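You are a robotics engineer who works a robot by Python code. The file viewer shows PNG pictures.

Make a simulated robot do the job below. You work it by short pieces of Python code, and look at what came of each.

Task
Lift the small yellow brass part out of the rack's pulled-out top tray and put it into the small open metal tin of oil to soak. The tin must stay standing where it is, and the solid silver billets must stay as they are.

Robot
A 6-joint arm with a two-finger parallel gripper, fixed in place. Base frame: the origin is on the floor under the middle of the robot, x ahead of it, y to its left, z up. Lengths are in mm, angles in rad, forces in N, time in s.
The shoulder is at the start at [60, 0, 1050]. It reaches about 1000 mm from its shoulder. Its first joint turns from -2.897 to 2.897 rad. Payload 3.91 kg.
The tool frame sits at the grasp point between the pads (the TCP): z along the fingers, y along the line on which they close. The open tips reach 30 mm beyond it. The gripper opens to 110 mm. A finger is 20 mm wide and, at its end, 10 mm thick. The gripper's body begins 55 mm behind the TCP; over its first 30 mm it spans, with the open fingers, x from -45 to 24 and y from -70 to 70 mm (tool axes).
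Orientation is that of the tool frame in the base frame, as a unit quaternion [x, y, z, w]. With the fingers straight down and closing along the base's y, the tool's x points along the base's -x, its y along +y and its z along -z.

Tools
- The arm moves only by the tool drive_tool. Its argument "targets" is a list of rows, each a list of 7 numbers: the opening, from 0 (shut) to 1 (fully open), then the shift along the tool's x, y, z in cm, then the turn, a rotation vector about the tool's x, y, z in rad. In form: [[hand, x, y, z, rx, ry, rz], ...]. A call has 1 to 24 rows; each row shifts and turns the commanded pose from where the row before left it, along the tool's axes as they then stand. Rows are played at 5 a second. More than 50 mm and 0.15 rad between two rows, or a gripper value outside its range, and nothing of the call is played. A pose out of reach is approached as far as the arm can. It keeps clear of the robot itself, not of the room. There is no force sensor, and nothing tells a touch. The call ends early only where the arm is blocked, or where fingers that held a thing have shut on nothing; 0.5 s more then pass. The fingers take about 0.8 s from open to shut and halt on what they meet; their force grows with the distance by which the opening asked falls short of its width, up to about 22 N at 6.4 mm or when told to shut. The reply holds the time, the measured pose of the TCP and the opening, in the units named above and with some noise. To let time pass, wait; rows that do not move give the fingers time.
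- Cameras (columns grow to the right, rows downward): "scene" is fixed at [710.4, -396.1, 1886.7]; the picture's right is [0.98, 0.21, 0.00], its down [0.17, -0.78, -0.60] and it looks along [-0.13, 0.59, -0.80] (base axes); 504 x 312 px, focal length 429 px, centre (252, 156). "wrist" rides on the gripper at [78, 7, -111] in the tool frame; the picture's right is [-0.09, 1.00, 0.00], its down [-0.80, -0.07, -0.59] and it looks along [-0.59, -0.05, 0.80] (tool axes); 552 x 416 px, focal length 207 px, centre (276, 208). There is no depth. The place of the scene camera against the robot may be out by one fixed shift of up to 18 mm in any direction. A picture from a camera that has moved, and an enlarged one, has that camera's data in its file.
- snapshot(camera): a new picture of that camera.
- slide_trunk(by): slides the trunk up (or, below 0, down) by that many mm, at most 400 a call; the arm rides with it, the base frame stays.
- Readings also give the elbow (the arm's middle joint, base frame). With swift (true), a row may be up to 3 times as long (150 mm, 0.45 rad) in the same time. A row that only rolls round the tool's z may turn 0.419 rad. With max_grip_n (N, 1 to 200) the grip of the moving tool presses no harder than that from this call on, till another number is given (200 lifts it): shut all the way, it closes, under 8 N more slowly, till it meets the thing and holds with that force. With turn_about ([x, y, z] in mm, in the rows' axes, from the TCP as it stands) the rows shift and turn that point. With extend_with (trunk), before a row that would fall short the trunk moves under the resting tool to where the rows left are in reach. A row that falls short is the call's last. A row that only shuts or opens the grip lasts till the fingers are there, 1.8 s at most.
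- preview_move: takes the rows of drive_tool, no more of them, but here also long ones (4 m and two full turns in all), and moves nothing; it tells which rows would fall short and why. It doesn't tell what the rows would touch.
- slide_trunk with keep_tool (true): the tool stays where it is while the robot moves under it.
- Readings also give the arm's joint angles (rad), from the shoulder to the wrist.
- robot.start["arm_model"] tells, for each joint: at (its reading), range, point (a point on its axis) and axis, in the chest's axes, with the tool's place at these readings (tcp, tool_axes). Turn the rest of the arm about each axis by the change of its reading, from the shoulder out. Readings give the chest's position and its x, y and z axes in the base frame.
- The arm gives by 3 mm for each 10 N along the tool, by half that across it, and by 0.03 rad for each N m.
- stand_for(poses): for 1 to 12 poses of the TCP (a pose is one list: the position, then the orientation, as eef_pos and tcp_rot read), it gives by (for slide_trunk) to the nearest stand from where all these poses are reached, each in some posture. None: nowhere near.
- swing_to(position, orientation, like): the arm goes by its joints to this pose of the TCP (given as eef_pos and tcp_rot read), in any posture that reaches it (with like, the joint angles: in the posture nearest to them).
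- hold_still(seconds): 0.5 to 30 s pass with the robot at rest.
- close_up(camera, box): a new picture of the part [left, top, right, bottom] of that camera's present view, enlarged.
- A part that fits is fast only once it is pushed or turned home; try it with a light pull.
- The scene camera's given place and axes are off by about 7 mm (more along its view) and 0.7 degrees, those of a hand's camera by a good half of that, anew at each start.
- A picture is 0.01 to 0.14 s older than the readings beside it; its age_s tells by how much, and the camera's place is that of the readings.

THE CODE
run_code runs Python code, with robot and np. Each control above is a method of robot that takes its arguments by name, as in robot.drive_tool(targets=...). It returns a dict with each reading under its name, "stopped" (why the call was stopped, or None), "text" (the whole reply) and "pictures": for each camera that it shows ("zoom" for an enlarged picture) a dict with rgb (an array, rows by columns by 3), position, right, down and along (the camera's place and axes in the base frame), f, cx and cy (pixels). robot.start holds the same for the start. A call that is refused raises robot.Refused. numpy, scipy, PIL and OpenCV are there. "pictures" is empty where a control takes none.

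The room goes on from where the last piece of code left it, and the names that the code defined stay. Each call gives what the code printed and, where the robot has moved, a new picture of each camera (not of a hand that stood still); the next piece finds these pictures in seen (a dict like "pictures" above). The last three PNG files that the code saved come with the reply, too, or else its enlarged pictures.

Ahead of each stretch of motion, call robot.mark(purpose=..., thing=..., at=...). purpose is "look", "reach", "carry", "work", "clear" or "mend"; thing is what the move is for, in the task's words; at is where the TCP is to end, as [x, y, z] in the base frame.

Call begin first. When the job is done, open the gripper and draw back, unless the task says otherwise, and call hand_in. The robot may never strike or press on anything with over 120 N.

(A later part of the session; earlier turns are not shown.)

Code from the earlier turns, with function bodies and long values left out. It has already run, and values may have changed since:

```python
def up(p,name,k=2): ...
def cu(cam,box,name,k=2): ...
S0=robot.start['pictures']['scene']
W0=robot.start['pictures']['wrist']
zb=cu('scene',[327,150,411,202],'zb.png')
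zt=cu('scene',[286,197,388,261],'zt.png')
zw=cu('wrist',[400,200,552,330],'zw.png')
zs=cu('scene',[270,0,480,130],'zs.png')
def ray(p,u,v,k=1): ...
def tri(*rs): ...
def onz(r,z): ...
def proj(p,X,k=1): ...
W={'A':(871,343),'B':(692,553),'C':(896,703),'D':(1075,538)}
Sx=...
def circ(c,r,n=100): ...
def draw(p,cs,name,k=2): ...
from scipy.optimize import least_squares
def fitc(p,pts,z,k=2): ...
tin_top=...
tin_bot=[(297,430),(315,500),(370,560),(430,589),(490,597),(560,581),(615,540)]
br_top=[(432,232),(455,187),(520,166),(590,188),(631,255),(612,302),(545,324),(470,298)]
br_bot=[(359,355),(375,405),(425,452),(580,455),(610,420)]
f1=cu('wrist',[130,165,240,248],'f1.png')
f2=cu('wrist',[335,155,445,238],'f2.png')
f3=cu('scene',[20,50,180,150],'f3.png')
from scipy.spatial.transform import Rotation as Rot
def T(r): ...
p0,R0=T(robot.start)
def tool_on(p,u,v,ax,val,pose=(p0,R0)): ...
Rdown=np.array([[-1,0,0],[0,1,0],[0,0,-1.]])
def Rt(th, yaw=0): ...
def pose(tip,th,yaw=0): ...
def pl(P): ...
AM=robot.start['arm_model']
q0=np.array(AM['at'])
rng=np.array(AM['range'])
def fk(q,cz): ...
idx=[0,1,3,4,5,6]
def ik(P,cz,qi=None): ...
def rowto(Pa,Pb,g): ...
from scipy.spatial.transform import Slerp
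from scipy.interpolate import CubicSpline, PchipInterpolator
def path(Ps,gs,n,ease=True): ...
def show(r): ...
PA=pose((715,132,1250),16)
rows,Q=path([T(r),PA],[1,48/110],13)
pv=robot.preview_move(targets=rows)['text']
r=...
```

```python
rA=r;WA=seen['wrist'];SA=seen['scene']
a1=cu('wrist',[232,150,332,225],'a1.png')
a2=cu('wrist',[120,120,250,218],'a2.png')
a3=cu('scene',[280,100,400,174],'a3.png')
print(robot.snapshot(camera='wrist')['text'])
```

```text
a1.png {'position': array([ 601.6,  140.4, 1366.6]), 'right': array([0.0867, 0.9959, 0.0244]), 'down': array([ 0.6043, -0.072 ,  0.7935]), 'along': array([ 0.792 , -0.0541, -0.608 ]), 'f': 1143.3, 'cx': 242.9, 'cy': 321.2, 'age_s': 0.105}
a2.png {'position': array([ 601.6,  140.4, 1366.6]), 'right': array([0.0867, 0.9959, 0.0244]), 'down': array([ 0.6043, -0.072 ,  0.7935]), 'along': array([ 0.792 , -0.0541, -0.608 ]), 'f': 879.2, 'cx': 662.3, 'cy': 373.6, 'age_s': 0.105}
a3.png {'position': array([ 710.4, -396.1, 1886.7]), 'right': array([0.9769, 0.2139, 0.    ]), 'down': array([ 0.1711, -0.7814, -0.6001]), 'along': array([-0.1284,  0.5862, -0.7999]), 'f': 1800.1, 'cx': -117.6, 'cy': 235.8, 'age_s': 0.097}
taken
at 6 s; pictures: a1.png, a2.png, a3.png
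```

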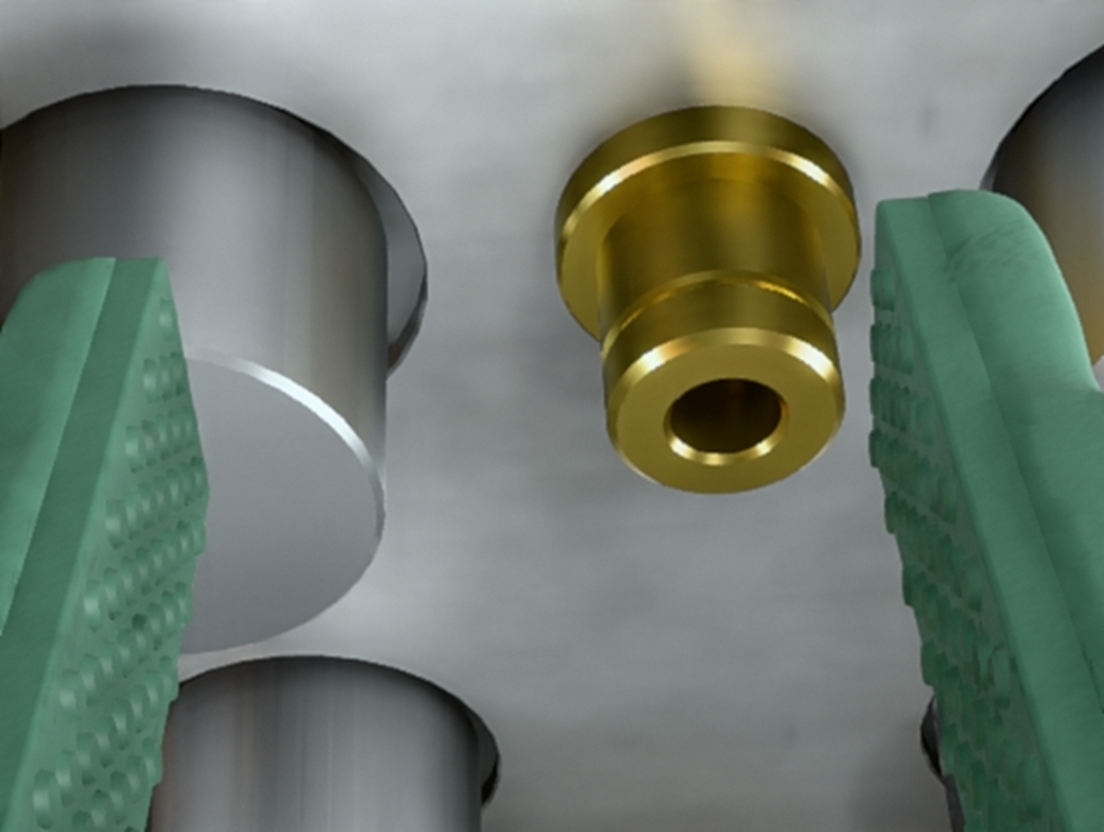

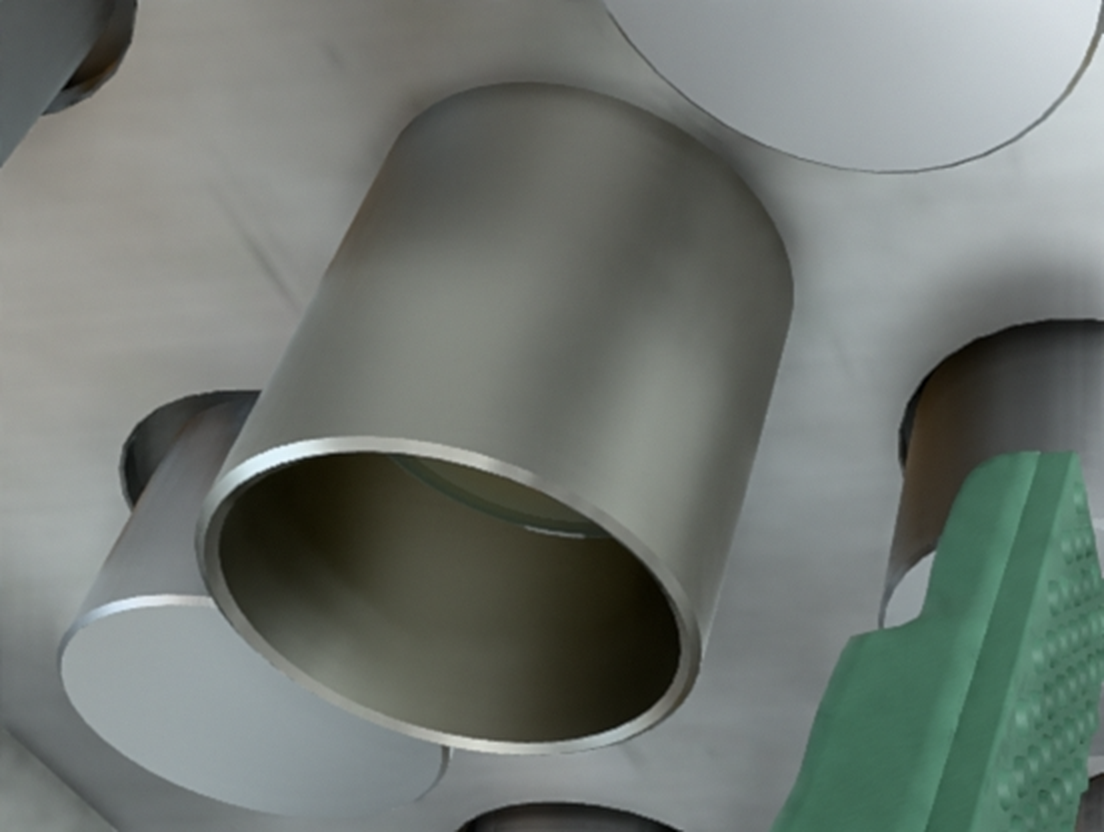

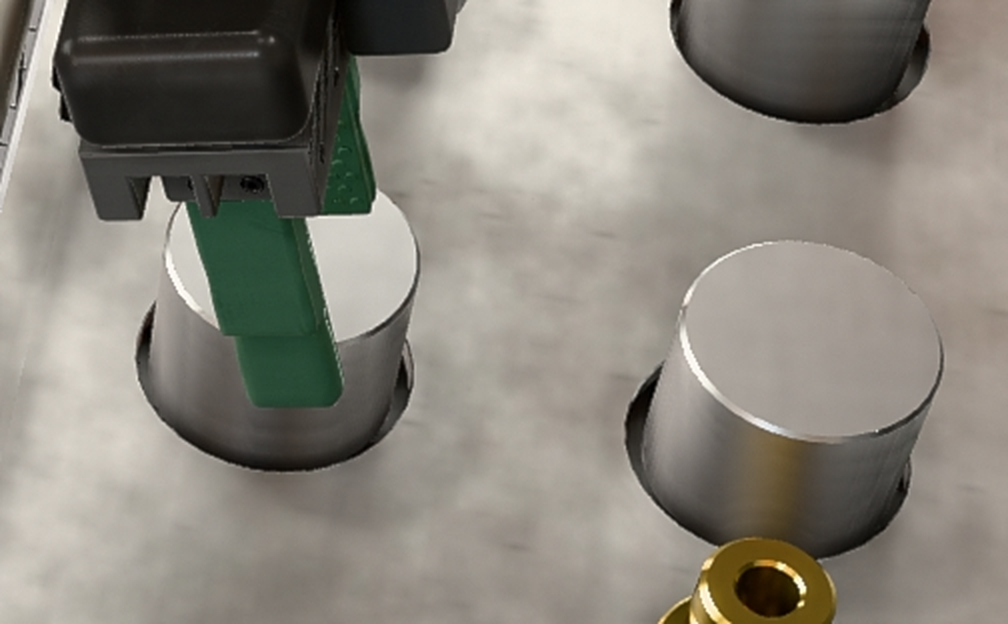

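```python
P0=(p0,R0);PAm=T(rA)
def cam(p,kind,P,x):
    q=dict(p)
    if kind=='s':
        M=Rot.from_rotvec(x['sr']).as_matrix();q['position']=p['position']+x['sp']
    else:
        M=Rot.from_rotvec(P[1]@x['wr']).as_matrix();q['position']=p['position']+P[1]@x['wp']
    for k in('right','down','along'):q[k]=M@p[k]
    return q
var={'sp':np.zeros(3),'sr':np.zeros(3),'wp':np.zeros(3),'wr':np.zeros(3),
 'tin':np.array([788,5.]),'br':np.array([847,168.]),'ztray':np.array([1102.]),'ztin':np.array([1189.]),'zbr':np.array([1141.]),'zbil':np.array([1151.]),
 'rto':np.array([35.]),'rti':np.array([32.]),'rb':np.array([17.]),'rf':np.array([23.]),
 'b21':np.array([719,569.]),'b22':np.array([854,570.]),'b13':np.array([992,729.]),'b52':np.array([848,84.]),'b51':np.array([711,85.]),'b42':np.array([850,244.]),'rbil':np.array([34.])}
# tool-fixed points: (pic,kind,pose,uv,point in tool,sigma mm)
FP=[(f1,'w',P0,(764,114),(10,-55,30),.4),(f1,'w',P0,(832,322),(-10,-55,30),.6),(f2,'w',P0,(197,98),(10,55,30),.4),(f2,'w',P0,(164,322),(-10,55,30),.6),
 (a1,'w',PAm,(163,258),(10,-23.5,30),.4),(a1,'w',PAm,(877,201),(10,23.5,30),.4),
 (f3,'s',P0,(575,250),(10,55,30),.8),(f3,'s',P0,(640,258),(-10,55,30),.8),(f3,'s',P0,(464,562),(-10,-55,30),.8),
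 (a3,'s',PAm,(370,213),(-10,23.5,30),.8),(a3,'s',PAm,(344,384),(-10,-23.5,30),1.2)]
# circles: (pic,kind,pose,pts,centre key,z key,dz,r key,sigma)
CI=[(zt,'s',None,tin_top,'tin','ztin',0,'rto',.6),(zt,'s',None,tin_bot,'tin','ztray',0,'rto',.6),
 (zt,'s',None,[(362,215),(385,145),(450,96),(520,85),(610,104),(680,165),(709,255),(685,330),(630,375),(560,389),(470,368),(395,305)],'tin','ztin',0,'rti',.6),
 (zb,'s',None,br_top,'br','zbr',-1,'rb',.5),(zb,'s',None,br_bot,'br','ztray',1,'rf',.5),
 (a1,'w',PAm,[(606,415),(625,372),(670,340),(735,327),(800,342),(835,370),(846,402),(820,455),(770,485),(715,493),(660,483),(620,455)],'br','zbr',-1,'rb',.5),
 (a1,'w',PAm,[(560,205),(600,146),(660,114),(720,105),(780,116),(830,150),(853,195)],'br','ztray',1,'rf',.5),
 (a2,'w',PAm,[(196,540),(220,478),(290,443),(370,436),(470,450),(570,489),(660,562),(701,650),(675,712),(610,746),(530,754),(420,738),(310,692),(230,622)],'tin','ztin',0,'rto',.5),
 (a2,'w',PAm,[(219,548),(245,488),(300,460),(370,452),(470,467),(570,506),(650,575),(680,650),(658,700),(600,733),(530,742),(420,725),(315,680),(245,615)],'tin','ztin',0,'rti',.5),
 (a2,'w',PAm,[(402,132),(450,97),(530,82),(620,100),(700,141),(765,205),(793,280)],'tin','ztray',0,'rto',.5),
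 (a1,'w',PAm,[(190,346),(270,368),(340,415),(386,505),(360,580),(290,628),(200,652)],'b52','zbil',-.5,'rbil',.6),
 (zb,'s',None,[(322,590),(345,520),(410,466),(500,451),(600,472),(690,540),(735,620)],'b52','zbil',-.5,'rbil',.6),
 (zt,'s',None,[(668,30),(695,110),(770,174),(860,197),(950,180),(1000,120)],'b52','zbil',-.5,'rbil',.6),
 (a3,'s',None,[(678,325),(710,265),(790,240),(880,265),(943,355),(915,417),(835,443),(740,415)],'b42','zbil',-.5,'rbil',.6),
]
PT=[(zw,'w',P0,W['A'],'b21',3),(zw,'w',P0,W['B'],'b22',3),(zw,'w',P0,W['C'],'b13',3),(zs,'s',None,Sx['21'],'b21',2),(zs,'s',None,Sx['22'],'b22',2),(zs,'s',None,Sx['13'],'b13',2),
 (WA,'w',PAm,(2*219,2*109.5),'b51',2),(S0,'s',None,(909/1.5,565/1.5),'b51',2)]
def unpack(v):
    x={};i=0
    for k,a in var.items(): x[k]=v[i:i+len(a)];i+=len(a)
    return x
def res(v,verbose=False):
    x=unpack(v);o=[x['sp']/12,x['sr']/.012,x['wp']/4,x['wr']/.007]
    for p,k,P,uv,X,s in FP:
        oo,d=ray(cam(p,k,P,x),*uv,2);o.append(np.cross(P[0]+P[1]@np.array(X)-oo,d)/s)
    for p,k,P,pts,c,zk,dz,rk,s in CI:
        cc=cam(p,k,P,x);o.append(np.array([np.linalg.norm(onz(ray(cc,*q,2),x[zk][0]+dz)[:2]-x[c])-x[rk][0] for q in pts])/s)
    for p,k,P,uv,c,s in PT:
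        oo,d=ray(cam(p,k,P,x),*uv,2);o.append(np.cross(np.r_[x[c],x['zbil']]-oo,d)/s)
    if verbose: print([round(float(np.sqrt((a**2).mean())),1) for a in o])
    return np.concatenate(o)
def solve():
    s=least_squares(res,np.concatenate(list(var.values())),x_scale='jac');res(s.x,True)
    sd=unpack(np.sqrt(np.diag(np.linalg.inv(s.jac.T@s.jac))));x=unpack(s.x)
    for k in x: print(k,x[k].round(4 if k in('sr','wr') else 1),sd[k].round(4 if k in('sr','wr') else 1))
    return x
X=solve()
```

```text
[0.6, 0.5, 0.4, 0.8, 1.7, 1.4, 2.3, 1.9, 3.6, 1.6, 0.7, 0.9, 0.9, 0.5, 1.8, 0.7, 0.8, 0.5, 0.5, 0.7, 0.3, 0.3, 0.5, 0.4, 0.5, 0.4, 0.4, 0.5, 0.3, 0.3, 0.3, 0.2, 0.1, 0.1, 0.1, 0.4, 0.3]
sp [  4.  -10.7  -4.6] [3.  1.9 1.7]
sr [0.0013 0.0029 0.0104] [0.0025 0.0028 0.0028]
wp [-0.7 -2.4  0.7] [0.5 0.5 0.5]
wr [0.0089 0.0036 0.0034] [0.0024 0.0027 0.0025]
tin [785.3  -5.9] [0.6 0.5]
br [841.3 153.6] [0.9 0.5]
ztray [1103.4] [1.1]
ztin [1187.9] [0.7]
zbr [1144.8] [1.]
zbil [1151.5] [0.9]
rto [35.] [0.1]
rti [31.9] [0.1]
rb [17.] [0.1]
rf [22.7] [0.2]
b21 [710.1 553.4] [2.4 3.3]
b22 [844.5 555.3] [2.6 3.3]
b13 [980.4 714.1] [3.3 4. ]
b52 [844.1  70.7] [0.8 0.5]
b51 [706.8  72.1] [1.6 1.6]
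b42 [845.9 232.3] [1.1 0.8]
rbil [34.] [0.1]
at 6 s; pictures: none, as the robot has not moved
```

```python
for p,k,P,uv,Xp,s in FP:
    c=cam(p,k,P,X);print(uv,proj(c,P[0]+P[1]@np.array(Xp),2).round(0),Xp,tool_on(c,*uv,2,30,P),tool_on(p,*uv,2,30,P))
print(tool_on(a1,210,497,2,30,PAm),tool_on(a1,872,440,2,30,PAm))
for p,P in((W0,P0),(a1,PAm),(WA,PAm)):
    print((P[1].T@(p['position']-P[0])).round(2),(P[1].T@p['along']).round(4),(P[1].T@p['right']).round(4))
```

```text
(764, 114) [749. 117.] (10, -55, 30) [ 10.1 -53.8  30. ] [ 10. -50.  30.]
(832, 322) [821. 336.] (-10, -55, 30) [ -8.8 -53.7  30. ] [ -9. -50.  30.]
(197, 98) [174.  99.] (10, 55, 30) [ 9.9 56.7 30. ] [ 9.6 61.  30. ]
(164, 322) [142. 336.] (-10, 55, 30) [-8.9 56.6 30. ] [-9.4 61.  30. ]
(163, 258) [198. 247.] (10, -23.5, 30) [  9.4 -26.   30. ] [  9.2 -22.3  30. ]
(877, 201) [891. 193.] (10, 23.5, 30) [ 9.5 22.5 30. ] [ 9.2 26.6 30. ]
(575, 250) [571. 251.] (10, 55, 30) [ 9.2 55.5 30. ] [ 8.7 71.9 30. ]
(640, 258) [637. 262.] (-10, 55, 30) [-10.   56.6  30. ] [-10.6  72.9  30. ]
(464, 562) [465. 557.] (-10, -55, 30) [-10.3 -56.6  30. ] [ -9.6 -40.8  30. ]
(370, 213) [373. 212.] (-10, 23.5, 30) [-9.4 23.1 30. ] [-13.3  35.4  30. ]
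(344, 384) [346. 367.] (-10, -23.5, 30) [-10.2 -28.3  30. ] [-13.6 -16.1  30. ]
[-10.4 -22.2  30. ] [-9.7 26.5 30. ]
[  79.42    9.4  -110.74] [-0.5933 -0.0526  0.8033] [-8.830e-02  9.961e-01  1.000e-04]
[  79.      6.51 -112.31] [-0.5909 -0.0541  0.8048] [-0.0878  0.9961  0.0025]
[  79.      6.51 -112.31] [-0.5909 -0.0541  0.8048] [-0.0878  0.9961  0.0025]
at 6 s; pictures: none, as the robot has not moved
```

```python
stops={'0':(P0,W0),'A':(PAm,WA)}
def Cm(p):
    M=np.stack([p['right'],p['down'],p['along']],1);return Rot.from_matrix(M).as_matrix()
C_t=Rot.from_matrix([P0[1].T@Cm(W0),PAm[1].T@Cm(WA)]).mean().as_matrix();c_t=np.array([78,7,-111.])
def key(P): return None if P is None else P if isinstance(P,str) else '0' if P is P0 else 'A'
FP=[(a,b,key(c),*d) for a,b,c,*d in FP];CI=[(a,b,key(c),*d) for a,b,c,*d in CI];PT=[(a,b,key(c),*d) for a,b,c,*d in PT]
FP=[f for f in FP if f[3]!=(344,384)]+[(a1,'w','A',(210,497),(-10,-23.5,30),.6)]
def addstop(k,r=None,w=None,g=None):
    if r is not None: stops[k]=(T(r),w)
    var['dp'+k]=np.zeros(3);var['dr'+k]=np.zeros(3);var['g'+k]=np.zeros(1)
addstop('0');addstop('A')
def tp(k,x):
    P=stops[k][0];return P[0]+x['dp'+k],Rot.from_rotvec(x['dr'+k]).as_matrix()@P[1]
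def cam(p,kind,k,x):
    q=dict(p)
    if kind=='s':
        M=Rot.from_rotvec(x['sr']).as_matrix()@Cm(p);q['position']=p['position']+x['sp']
    else:
        P=tp(k,x);M=P[1]@Rot.from_rotvec(x['wr']).as_matrix()@C_t;q['position']=P[0]+P[1]@(c_t+x['wp'])
    q['right'],q['down'],q['along']=M.T
    return q
extra=[]
def res(v,verbose=False):
    x=unpack(v);o=[x['sp']/12,x['sr']/.012,x['wp']/4,x['wr']/.007]
    for k,(Pm,w) in stops.items():
        P=tp(k,x)
        o.append(np.r_[x['dp'+k]/1.2,x['dr'+k]/.003,(P[0]+P[1]@c_t-w['position'])/1.2,Rot.from_matrix(P[1]@C_t@Cm(w).T).as_rotvec()/.003,x['g'+k]/1.])
    for p,kd,k,uv,Xp,s in FP:
        P=tp(k,x);Xp=np.array(Xp,float);Xp[1]+=np.sign(Xp[1])*x['g'+k][0]
        oo,d=ray(cam(p,kd,k,x),*uv,2);o.append(np.cross(P[0]+P[1]@Xp-oo,d)/s)
    for p,kd,k,pts,c,zk,dz,rk,s in CI:
        cc=cam(p,kd,k,x);o.append(np.array([np.linalg.norm(onz(ray(cc,*q,2),x[zk][0]+dz)[:2]-x[c])-x[rk][0] for q in pts])/s)
    for p,kd,k,uv,c,s in PT:
        oo,d=ray(cam(p,kd,k,x),*uv,2);o.append(np.cross(np.r_[x[c],x['zbil']]-oo,d)/s)
    for e in extra: o.append(e(x))
    if verbose: print([round(float(np.sqrt((a**2).mean())),1) for a in o])
    return np.concatenate(o)
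X=solve()
for tip in [(815,154,1185),(822,154,1175),(828,154,1165),(843,154,1130)]:
    for th in (14,15,16):print(tip,th,*[np.round(a,2) for a in ik(pose(tip,th),1122.5)])
```

```text
[0.6, 0.5, 0.4, 0.7, 0.6, 0.4, 0.3, 0.6, 0.3, 0.6, 0.3, 0.2, 0.3, 0.4, 0.3, 0.3, 0.2, 0.6, 0.4, 0.4, 0.5, 0.6, 0.3, 0.4, 0.4, 0.4, 0.4, 0.4, 0.4, 0.5, 0.3, 0.1, 0.1, 0.0, 0.1, 0.0, 0.0, 0.4, 0.4]
sp [  2.5 -10.9  -5.8] [3.3 2.5 2.6]
sr [0.0034 0.0032 0.0087] [0.0027 0.003  0.0035]
wp [ 0.9 -1.7 -1.6] [0.6 0.6 0.9]
wr [0.0063 0.0064 0.0013] [0.0029 0.0031 0.0029]
tin [784.3  -4.6] [1.3 1. ]
br [840.6 155.7] [1.5 1.2]
ztray [1102.3] [1.6]
ztin [1187.6] [1.2]
zbr [1143.6] [1.5]
zbil [1150.6] [1.4]
rto [35.] [0.2]
rti [32.] [0.2]
rb [17.1] [0.1]
rf [23.] [0.3]
b21 [710.1 557.5] [2.7 3.8]
b22 [844.8 559.1] [3.  3.8]
b13 [981.4 718.7] [3.8 4.7]
b52 [843.3  72.3] [1.5 1.1]
b51 [705.7  73.6] [1.8 1.8]
b42 [845.5 234.4] [1.6 1.4]
rbil [34.1] [0.2]
dp0 [-0.5  1.2 -0. ] [0.8 0.8 0.8]
dr0 [ 0. -0. -0.] [0. 0. 0.]
g0 [1.1] [0.3]
dpA [-0.9 -0.3  0.4] [0.8 0.8 0.8]
drA [-0.  0. -0.] [0. 0. 0.]
gA [0.8] [0.3]
(815, 154, 1185) 14 [-0.31  1.06  0.    0.28 -0.07  1.57  0.3 ] 0.0
(815, 154, 1185) 15 [-0.31  1.04  0.    0.32 -0.08  1.53  0.3 ] 0.0
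(815, 154, 1185) 16 [-0.31  1.03  0.    0.36 -0.08  1.49  0.31] 0.0
(822, 154, 1175) 14 [-0.31  1.09  0.    0.25 -0.07  1.56  0.3 ] 0.0
(822, 154, 1175) 15 [-0.31  1.07  0.    0.3  -0.08  1.53  0.3 ] 0.0
(822, 154, 1175) 16 [-0.31  1.05  0.    0.33 -0.08  1.49  0.3 ] 0.0
(828, 154, 1165) 14 [-0.3   1.11  0.    0.23 -0.07  1.56  0.29] 0.0
(828, 154, 1165) 15 [-0.3   1.09  0.    0.28 -0.08  1.52  0.3 ] 0.0
(828, 154, 1165) 16 [-0.31  1.08  0.    0.32 -0.08  1.48  0.3 ] 0.0
(843, 154, 1130) 14 [-0.3   1.17  0.    0.21 -0.07  1.53  0.29] 0.0
(843, 154, 1130) 15 [-0.3   1.15  0.    0.25 -0.08  1.49  0.3 ] 0.0
(843, 154, 1130) 16 [-0.3   1.14  0.    0.29 -0.08  1.45  0.3 ] 0.0
at 6 s; pictures: none, as the robot has not moved
```

```python
PB=pose((828,155.5,1174),15)
cur=tp('A',X)
robot.mark(purpose='reach',thing='small yellow brass part',at=[835,156,1159])
rows,Q=path([cur,pose((795,152,1215),15.3),PB],[48/110]*3,8)
pv=robot.preview_move(targets=rows)['text'];print(pv)
if 'every row' in pv:
    r=robot.drive_tool(targets=rows);show(r);print(PB[0])
    rB=r;WB=robot.snapshot(camera='wrist')['pictures']['wrist']
    b1=cu('wrist',[222,120,342,210],'b1.png')
    b2=cu('wrist',[0,70,180,205],'b2.png')
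    b3=cu('scene',[310,130,430,204],'b3.png')
```

```text
every row is in reach
None time_s: 7.9
eef_pos: [818.2, 156.0, 1202.9]
tcp_rot: [-0.002, 0.991, -0.002, 0.132]
gripper_width: 47.0
joint angles: [-0.309, 1.077, 0.0, 0.284, -0.082, 1.527, 0.298]
elbow: [397.1, 107.7, 1371.2]
joints allow a turn about the tool's z of: [2.618, -3.316]
trunk travel left (down, up): [-540.0, 0.0]
chest position: [1.2, 0.8, 1122.8]
chest axes: [[1.0, 0.0, -0.002], [0.0, 1.0, -0.0007], [0.002, 0.0007, 1.0]]
[ 820.23542865  155.5        1202.97777479]
b1.png {'position': array([ 713.3,  164.1, 1288.3]), 'right': array([0.0826, 0.9964, 0.0182]), 'down': array([ 0.6191, -0.0656,  0.7825]), 'along': array([ 0.7809, -0.0534, -0.6224]), 'f': 952.8, 'cx': 248.4, 'cy': 405.8, 'age_s': 0.08}
b2.png {'position': array([ 713.3,  164.1, 1288.3]), 'right': array([0.0826, 0.9964, 0.0182]), 'down': array([ 0.6191, -0.0656,  0.7825]), 'along': array([ 0.7809, -0.0534, -0.6224]), 'f': 635.2, 'cx': 846.4, 'cy': 424.2, 'age_s': 0.08}
b3.png {'position': array([ 710.4, -396.1, 1886.7]), 'right': array([0.9769, 0.2139, 0.    ]), 'down': array([ 0.1711, -0.7814, -0.6001]), 'along': array([-0.1284,  0.5862, -0.7999]), 'f': 1800.1, 'cx': -243.6, 'cy': 109.8, 'age_s': 0.106}
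at 8 s; pictures: scene, wrist, b1.png, b2.png, b3.png
```

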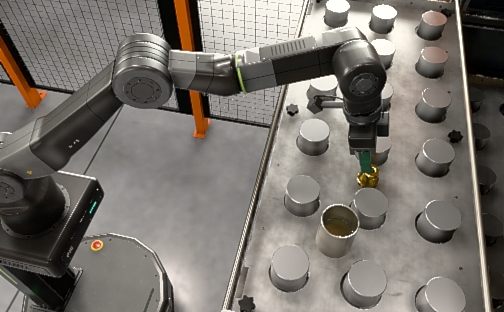

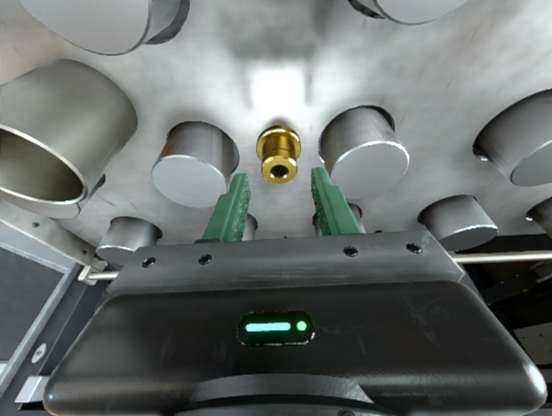

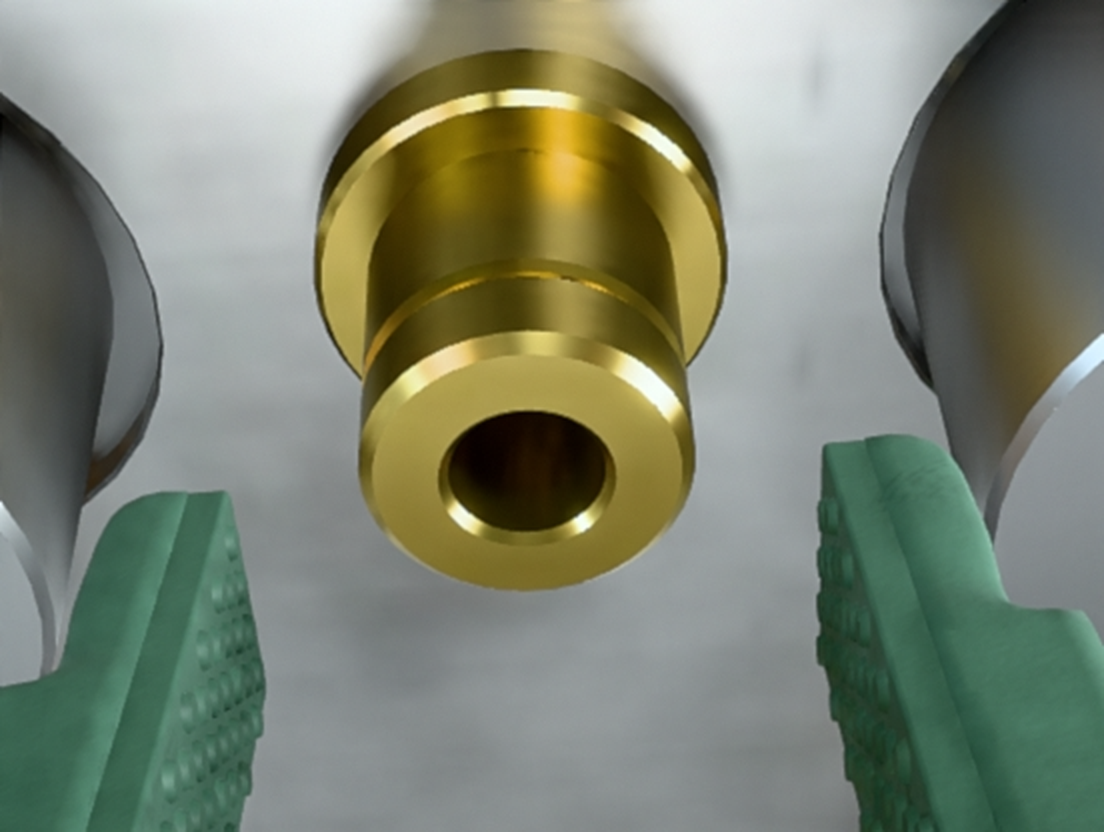

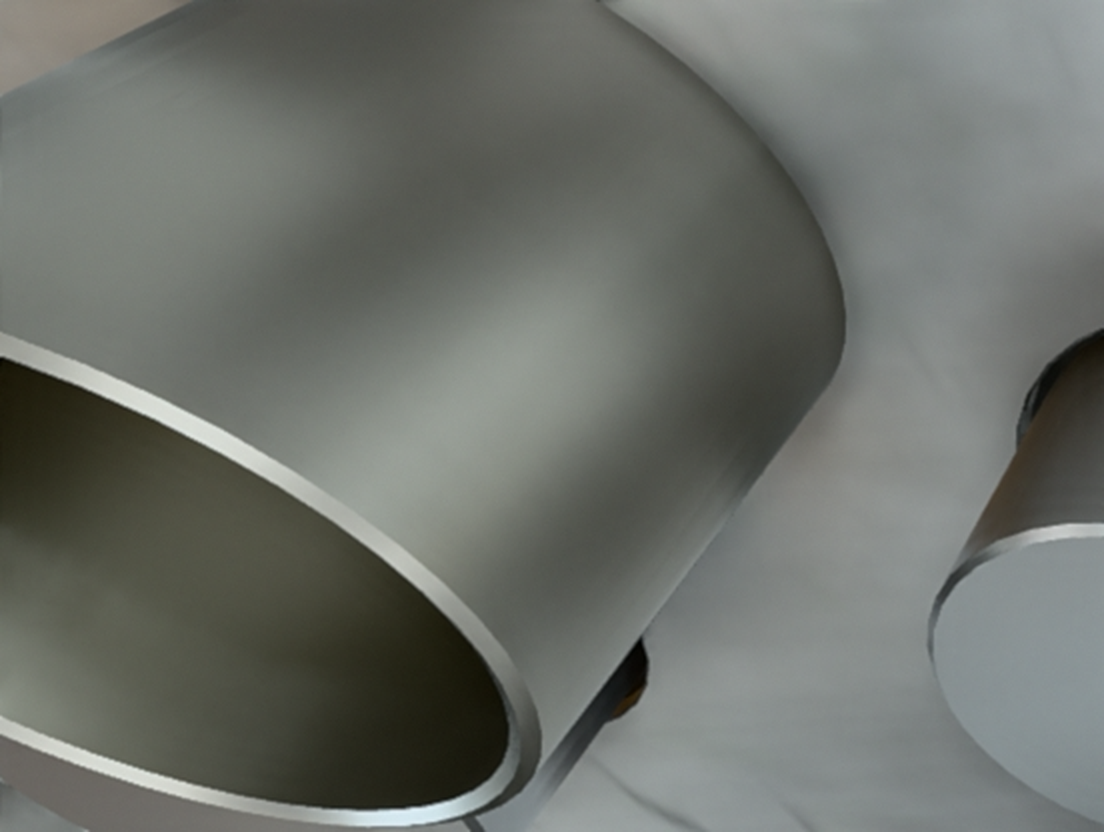

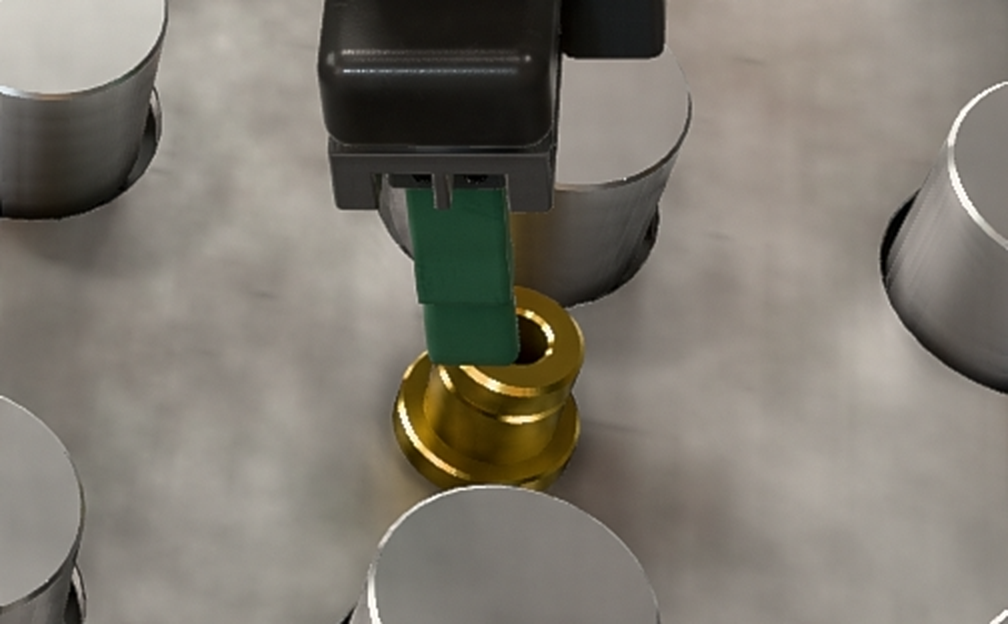

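```python
addstop('B',rB,WB)
FP+=[(b1,'w','B',(228,490),(10,-23.5,30),.4),(b1,'w','B',(823,444),(10,23.5,30),.4),(b1,'w','B',(267,690),(-10,-23.5,30),.6)]
CI+=[(b1,'w','B',[(358,465),(380,405),(440,352),(530,329),(620,349),(675,396),(696,460),(675,525),(610,574),(525,591),(440,575),(380,527)],'br','zbr',-1,'rb',.4),
(b1,'w','B',[(322,200),(360,124),(440,65),(525,47),(610,63),(680,116),(718,190)],'br','ztray',1,'rf',.4),
(b2,'w','B',[(0,331),(150,391),(300,473),(430,570),(510,660),(541,740),(500,803),(380,827),(200,802),(50,753)],'tin','ztin',0,'rto',.5),
(b2,'w','B',[(0,356),(150,418),(300,502),(420,592),(490,675),(509,735),(470,790),(370,809),(200,787),(50,736)],'tin','ztin',0,'rti',.5),
(b2,'w','B',[(620,14),(700,76),(780,162),(830,250),(846,320)],'tin','ztray',0,'rto',.5)]
X=solve()
cur=tp('B',X);print(cur[0],cur[0]+30*cur[1][:,2])
cb=cam(b1,'w','B',X)
draw(cb,[((*X['br'],X['zbr'][0]-d),17) for d in (1.2,10,13,33)],'o.png')
```

```text
[0.6, 0.5, 0.4, 0.7, 0.5, 0.4, 0.4, 0.3, 0.6, 0.3, 0.6, 0.3, 0.2, 0.3, 0.4, 0.3, 0.4, 0.2, 0.1, 0.2, 0.3, 0.7, 0.5, 0.5, 0.5, 0.6, 0.3, 0.3, 0.4, 0.4, 0.4, 0.4, 0.4, 0.5, 0.3, 0.4, 0.5, 0.5, 0.4, 0.1, 0.1, 0.1, 0.1, 0.1, 0.0, 0.0, 0.4, 0.4]
sp [  3.2 -10.8  -6.1] [3.  2.1 2.2]
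sr [0.0037 0.0036 0.0097] [0.0024 0.0029 0.003 ]
wp [ 0.8 -1.9 -1.4] [0.5 0.5 0.8]
wr [0.0053 0.007  0.0011] [0.0022 0.0026 0.0026]
tin [784.3  -4.4] [0.9 0.7]
br [840.4 155.8] [1.1 0.7]
ztray [1102.6] [1.2]
ztin [1187.6] [0.9]
zbr [1144.] [1.1]
zbil [1150.8] [1.1]
rto [35.] [0.1]
rti [31.9] [0.1]
rb [17.] [0.1]
rf [22.9] [0.2]
b21 [709.6 557.4] [2.4 3.4]
b22 [844.2 559.1] [2.6 3.3]
b13 [980.6 718.7] [3.3 4.1]
b52 [843.2  72.5] [1.  0.8]
b51 [705.7  73.7] [1.7 1.7]
b42 [845.2 234.5] [1.2 0.9]
rbil [34.] [0.2]
dp0 [-0.5  1.2 -0. ] [0.8 0.8 0.8]
dr0 [ 0. -0. -0.] [0. 0. 0.]
g0 [1.] [0.3]
dpA [-0.9 -0.2  0.5] [0.6 0.6 0.6]
drA [-0.  0. -0.] [0. 0. 0.]
gA [0.8] [0.3]
dpB [-0.3  0.5 -0.8] [0.7 0.7 0.6]
drB [ 0.  0. -0.] [0. 0. 0.]
gB [0.8] [0.3]
[ 817.89148653  156.50923767 1202.07262521] [ 825.70979029  156.4270594  1173.10941798]
at 8 s; pictures: o.png
```

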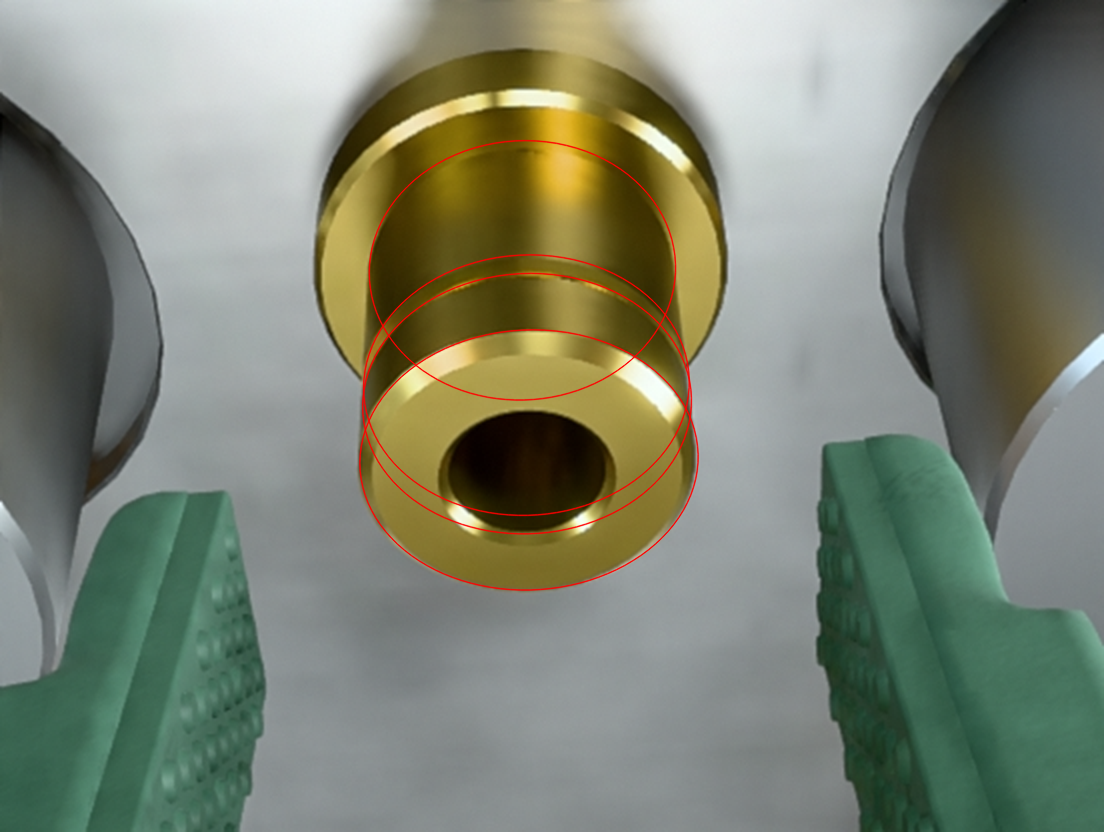

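```python
PG=pose((841.4,155.8,1131.5),15)
robot.mark(purpose='reach',thing='small yellow brass part',at=PG[0].round().tolist())
rows,Q=path([cur,PG],[48/110]*2,5)
rows+=[[48/110,0,0,0,0,0,0],[0,0,0,0,0,0,0]]
pv=robot.preview_move(targets=rows)['text'];print(pv)
if 'every row' in pv:
    r=robot.drive_tool(targets=rows);show(r);print(PG[0])
    rG=r;WG=robot.snapshot(camera='wrist')['pictures']['wrist']
    g1=cu('wrist',[222,120,342,210],'g1.png')
    g3=cu('scene',[310,130,430,204],'g3.png')
```

```text
every row is in reach
None time_s: 10.1
eef_pos: [836.5, 153.9, 1161.7]
tcp_rot: [-0.001, 0.992, 0.0, 0.129]
gripper_width: 33.1
joint angles: [-0.298, 1.148, 0.0, 0.253, -0.075, 1.492, 0.293]
elbow: [416.3, 109.5, 1346.8]
joints allow a turn about the tool's z of: [2.618, -3.316]
trunk travel left (down, up): [-540.0, 0.0]
chest position: [1.4, 0.7, 1122.8]
chest axes: [[1.0, -0.0001, -0.0022], [0.0001, 1.0, -0.0006], [0.0022, 0.0006, 1.0]]
[ 833.63542865  155.8        1160.47777479]
g1.png {'position': array([ 730.2,  160.7, 1249.1]), 'right': array([0.0852, 0.9962, 0.019 ]), 'down': array([ 0.6227, -0.0682,  0.7796]), 'along': array([ 0.7778, -0.0545, -0.6261]), 'f': 952.8, 'cx': 248.4, 'cy': 405.8, 'age_s': 0.107}
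g3.png {'position': array([ 710.4, -396.1, 1886.7]), 'right': array([0.9769, 0.2139, 0.    ]), 'down': array([ 0.1711, -0.7814, -0.6001]), 'along': array([-0.1284,  0.5862, -0.7999]), 'f': 1800.1, 'cx': -243.6, 'cy': 109.8, 'age_s': 0.099}
at 10 s; pictures: scene, wrist, g1.png, g3.png
```

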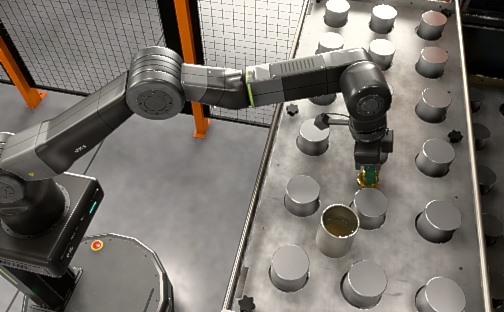

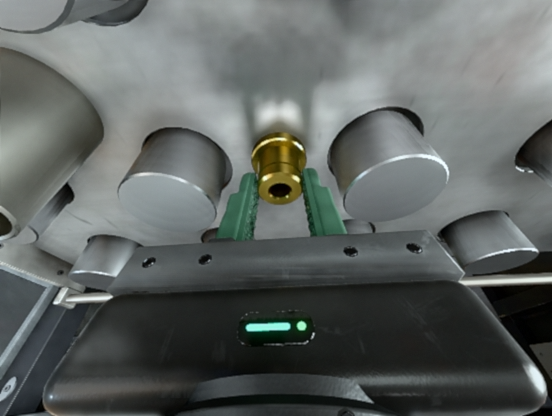

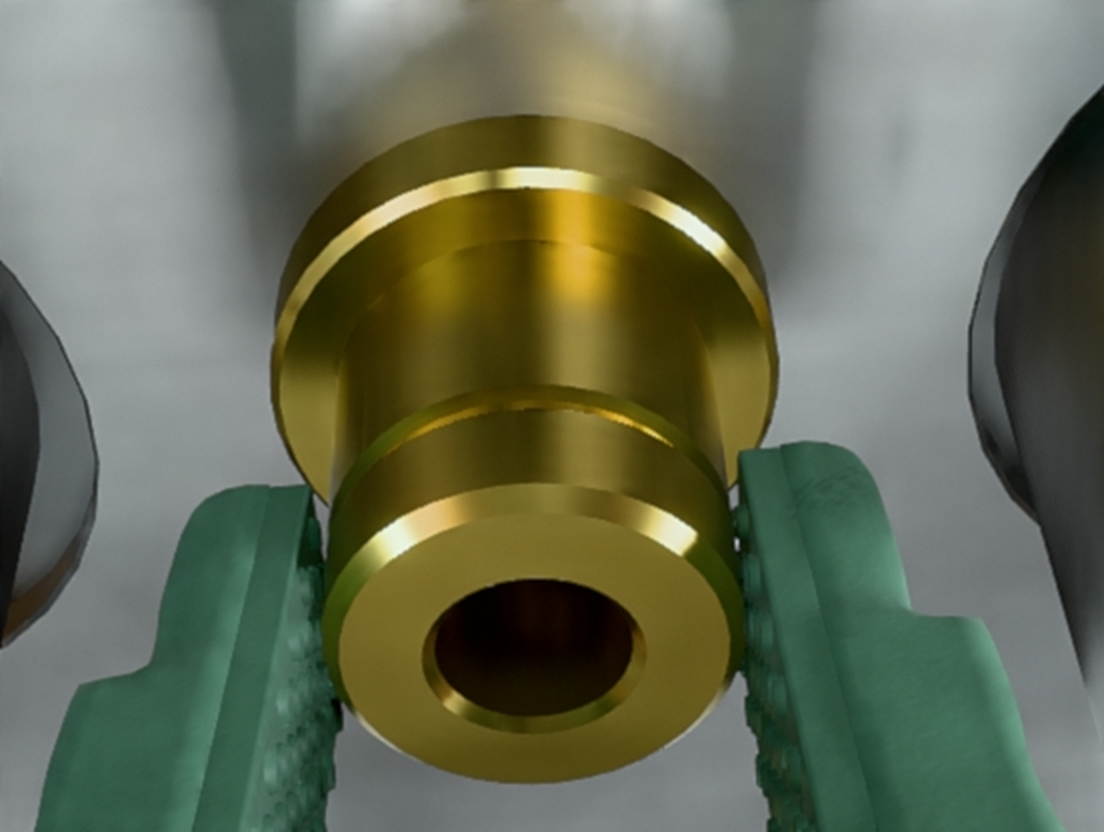

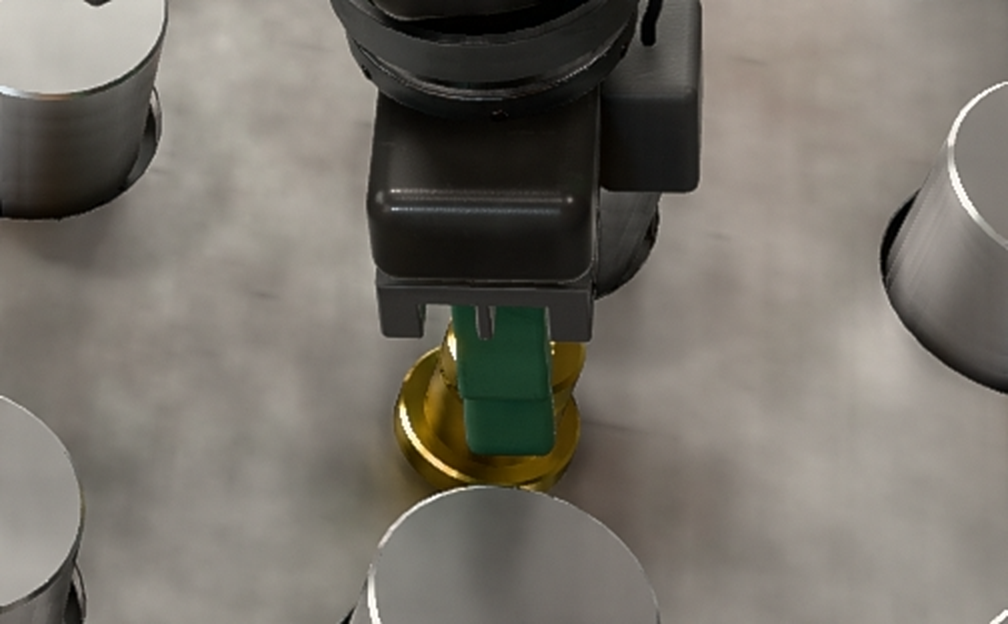

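```python
addstop('G',rG,WG)
FP+=[(g1,'w','G',(311,485),(10,-16.6,30),.4),(g1,'w','G',(738,451),(10,16.6,30),.4)]
gtop=[(322,630),(350,565),(430,505),(535,482),(640,502),(710,553),(746,635),(715,712),(630,767),(530,783),(430,764),(355,715)]
gbot=[(278,305),(325,208),(420,138),(525,114),(630,133),(715,196),(766,295)]
CI+=[(g1,'w','G',gtop,'br','zbr',-1,'rb',.6),(g1,'w','G',gbot,'br','ztray',1,'rf',.6)]
X=solve()
cur=tp('G',X);print('true',cur[0],cur[0]+30*cur[1][:,2], 'fk',fk(np.array(rG['joint angles']),0)[0])
for k,rr in (('0',robot.start),('A',rA),('B',rB),('G',rG)):
    print(k,tp(k,X)[0].round(1),(np.array(rr['chest position'])+np.array(rr['chest axes']).T@fk(np.array(rr['joint angles']),0)[0]).round(1),rr['eef_pos'])
bot_t=cur[1].T@(np.r_[X['br'],X['ztray']]-cur[0]);top_t=cur[1].T@(np.r_[X['br'],X['zbr']]-cur[0]);print(bot_t,top_t)
fl_t=(circ(np.r_[X['br'],X['ztray']],23,36)-cur[0])@cur[1]
PC=pose((786,-4.4,1230),9)
way=[cur,pose((836,156,1156),15),pose((812,148,1202),15),pose((790,85,1235),12.5),pose((786,25,1236),10),PC]
rows,Q=path(way,[0]*6,16)
obs=[((843,72.5),34,1151),((845,234.5),34,1151),((706,74),34,1151),((708,234),34,1151),(X['tin'],35,1188)]
for P in Q:
    F=fl_t@P[1].T+P[0]
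    cl=min(np.hypot(np.maximum(0,np.linalg.norm(F[:,:2]-c,axis=1)-rr),np.maximum(0,F[:,2]-h)).min() for c,rr,h in obs)
    q,e=ik(P,1122.5);print((P[0]+30*P[1][:,2]).round(0),round(cl),q[3].round(2),q[5].round(2),round(e,1))
print(robot.preview_move(targets=rows)['text'])
```

```text
[0.6, 0.5, 0.3, 0.8, 0.5, 0.4, 0.5, 0.6, 0.2, 0.7, 0.3, 0.6, 0.2, 0.2, 0.3, 0.4, 0.3, 0.4, 0.3, 0.1, 0.2, 0.3, 0.2, 0.2, 0.7, 0.5, 0.5, 0.5, 0.7, 0.3, 0.3, 0.4, 0.4, 0.4, 0.4, 0.4, 0.5, 0.3, 0.3, 0.5, 0.5, 0.4, 0.1, 0.3, 0.4, 0.2, 0.1, 0.1, 0.1, 0.0, 0.0, 0.4, 0.4]
sp [  3.  -11.   -6.3] [3.  2.1 2.1]
sr [0.0037 0.004  0.0089] [0.0024 0.0028 0.0029]
wp [ 0.8 -1.8 -1.3] [0.5 0.4 0.8]
wr [0.006  0.0066 0.002 ] [0.0021 0.0025 0.0025]
tin [784.1  -4.9] [0.8 0.6]
br [840.3 155. ] [0.9 0.6]
ztray [1102.9] [1.1]
ztin [1187.9] [0.8]
zbr [1144.4] [1.]
zbil [1151.1] [1.]
rto [35.] [0.1]
rti [31.9] [0.1]
rb [17.] [0.1]
rf [22.8] [0.2]
b21 [709.9 556.5] [2.3 3.3]
b22 [844.4 558.1] [2.5 3.2]
b13 [980.8 717.4] [3.1 3.9]
b52 [843.   71.8] [0.9 0.6]
b51 [705.6  73.2] [1.6 1.7]
b42 [845.1 233.7] [1.1 0.8]
rbil [34.] [0.2]
dp0 [-0.4  1.2 -0. ] [0.8 0.8 0.8]
dr0 [ 0. -0. -0.] [0. 0. 0.]
g0 [1.] [0.3]
dpA [-0.8 -0.6  0.6] [0.5 0.5 0.6]
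drA [-0.  0. -0.] [0. 0. 0.]
gA [0.8] [0.3]
dpB [-0.2 -0.2 -0.7] [0.6 0.5 0.6]
drB [ 0.  0. -0.] [0. 0. 0.]
gB [0.8] [0.3]
dpG [-1.4  1.  -0.2] [0.6 0.6 0.6]
drG [-0.  0. -0.] [0. 0. 0.]
gG [0.8] [0.3]
true [ 835.05828892  154.89355105 1161.50345705] [ 842.72951011  154.8833388  1132.50083197] fk [833.36580211 153.64653633  40.28813902]
0 [ 357.5   16.8 1378.8] [ 358.2   16.9 1380. ] [357.9, 15.6, 1378.8]
A [ 708.   133.3 1281.4] [ 708.7  132.8 1282.4] [708.8, 133.9, 1280.8]
B [ 818.   155.8 1202.2] [ 817.4  156.5 1202.4] [818.2, 156.0, 1202.9]
G [ 835.1  154.9 1161.5] [ 834.9  154.3 1161.2] [836.5, 153.9, 1161.7]
[ 9.94449223  0.16502298 57.98671597] [-0.66277325  0.13352127 17.88363199]
[ 843.  155. 1133.] 23 0.24 1.5 0.0
[ 841.  155. 1139.] 22 0.23 1.51 0.0
[ 839.  156. 1148.] 22 0.23 1.52 0.0
[ 835.  156. 1159.] 22 0.23 1.54 0.0
[ 828.  155. 1174.] 25 0.24 1.55 0.0
[ 819.  152. 1190.] 28 0.27 1.56 0.0
[ 811.  147. 1203.] 34 0.29 1.57 0.0
[ 804.  136. 1216.] 40 0.31 1.59 0.0
[ 796.  116. 1227.] 47 0.32 1.61 0.0
[ 791.   94. 1234.] 45 0.34 1.63 0.0
[ 789.   75. 1235.] 28 0.34 1.64 0.0
[ 787.   56. 1236.] 18 0.34 1.66 0.0
[ 786.   38. 1236.] 17 0.33 1.68 0.0
[ 786.   23. 1236.] 17 0.31 1.69 0.0
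[ 786.   11. 1234.] 15 0.31 1.7 0.0
[ 786.    2. 1232.] 12 0.31 1.7 0.0
[ 786.   -4. 1230.] 10 0.31 1.7 0.0
every row is in reach
at 10 s; pictures: scene, wrist
```

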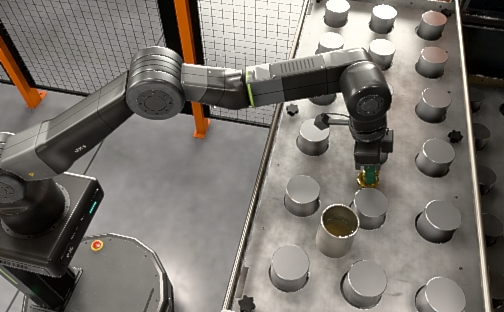

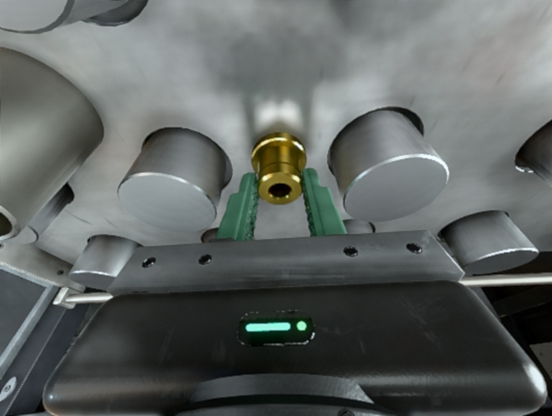

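```python
robot.mark(purpose='carry',thing='small yellow brass part',at=[781,-5,1196])
PC=pose((786,-4.9,1231),9)
way[-1]=PC
rows,Q=path(way,[0]*6,17)
r=robot.drive_tool(targets=rows);show(r);print(PC[0])
rC=r;WC=robot.snapshot(camera='wrist')['pictures']['wrist']
c1=cu('wrist',[180,60,380,211],'c1.png')
c3=cu('scene',[280,190,400,264],'c3.png')
```

```text
None time_s: 14.0
eef_pos: [781.1, -5.2, 1260.0]
tcp_rot: [0.001, 0.997, 0.002, 0.079]
gripper_width: 33.1
joint angles: [-0.087, 0.956, 0.0, 0.335, -0.012, 1.689, 0.086]
elbow: [379.6, 29.6, 1414.0]
joints allow a turn about the tool's z of: [2.793, -2.967]
trunk travel left (down, up): [-540.0, 0.0]
chest position: [2.5, -1.0, 1122.4]
chest axes: [[1.0, 0.0, -0.0022], [0.0, 1.0, -0.0001], [0.0022, 0.0001, 1.0]]
[ 781.30696605   -4.9        1260.63065022]
c1.png {'position': array([ 684.8,    2.2, 1357.1]), 'right': array([0.0907, 0.9958, 0.0151]), 'down': array([ 0.6971, -0.0744,  0.713 ]), 'along': array([ 0.7112, -0.0542, -0.7009]), 'f': 570.6, 'cx': 265.0, 'cy': 407.7, 'age_s': 0.107}
c3.png {'position': array([ 710.4, -396.1, 1886.7]), 'right': array([0.9769, 0.2139, 0.    ]), 'down': array([ 0.1711, -0.7814, -0.6001]), 'along': array([-0.1284,  0.5862, -0.7999]), 'f': 1800.1, 'cx': -117.6, 'cy': -142.2, 'age_s': 0.099}
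at 14 s; pictures: scene, wrist, c1.png, c3.png
```

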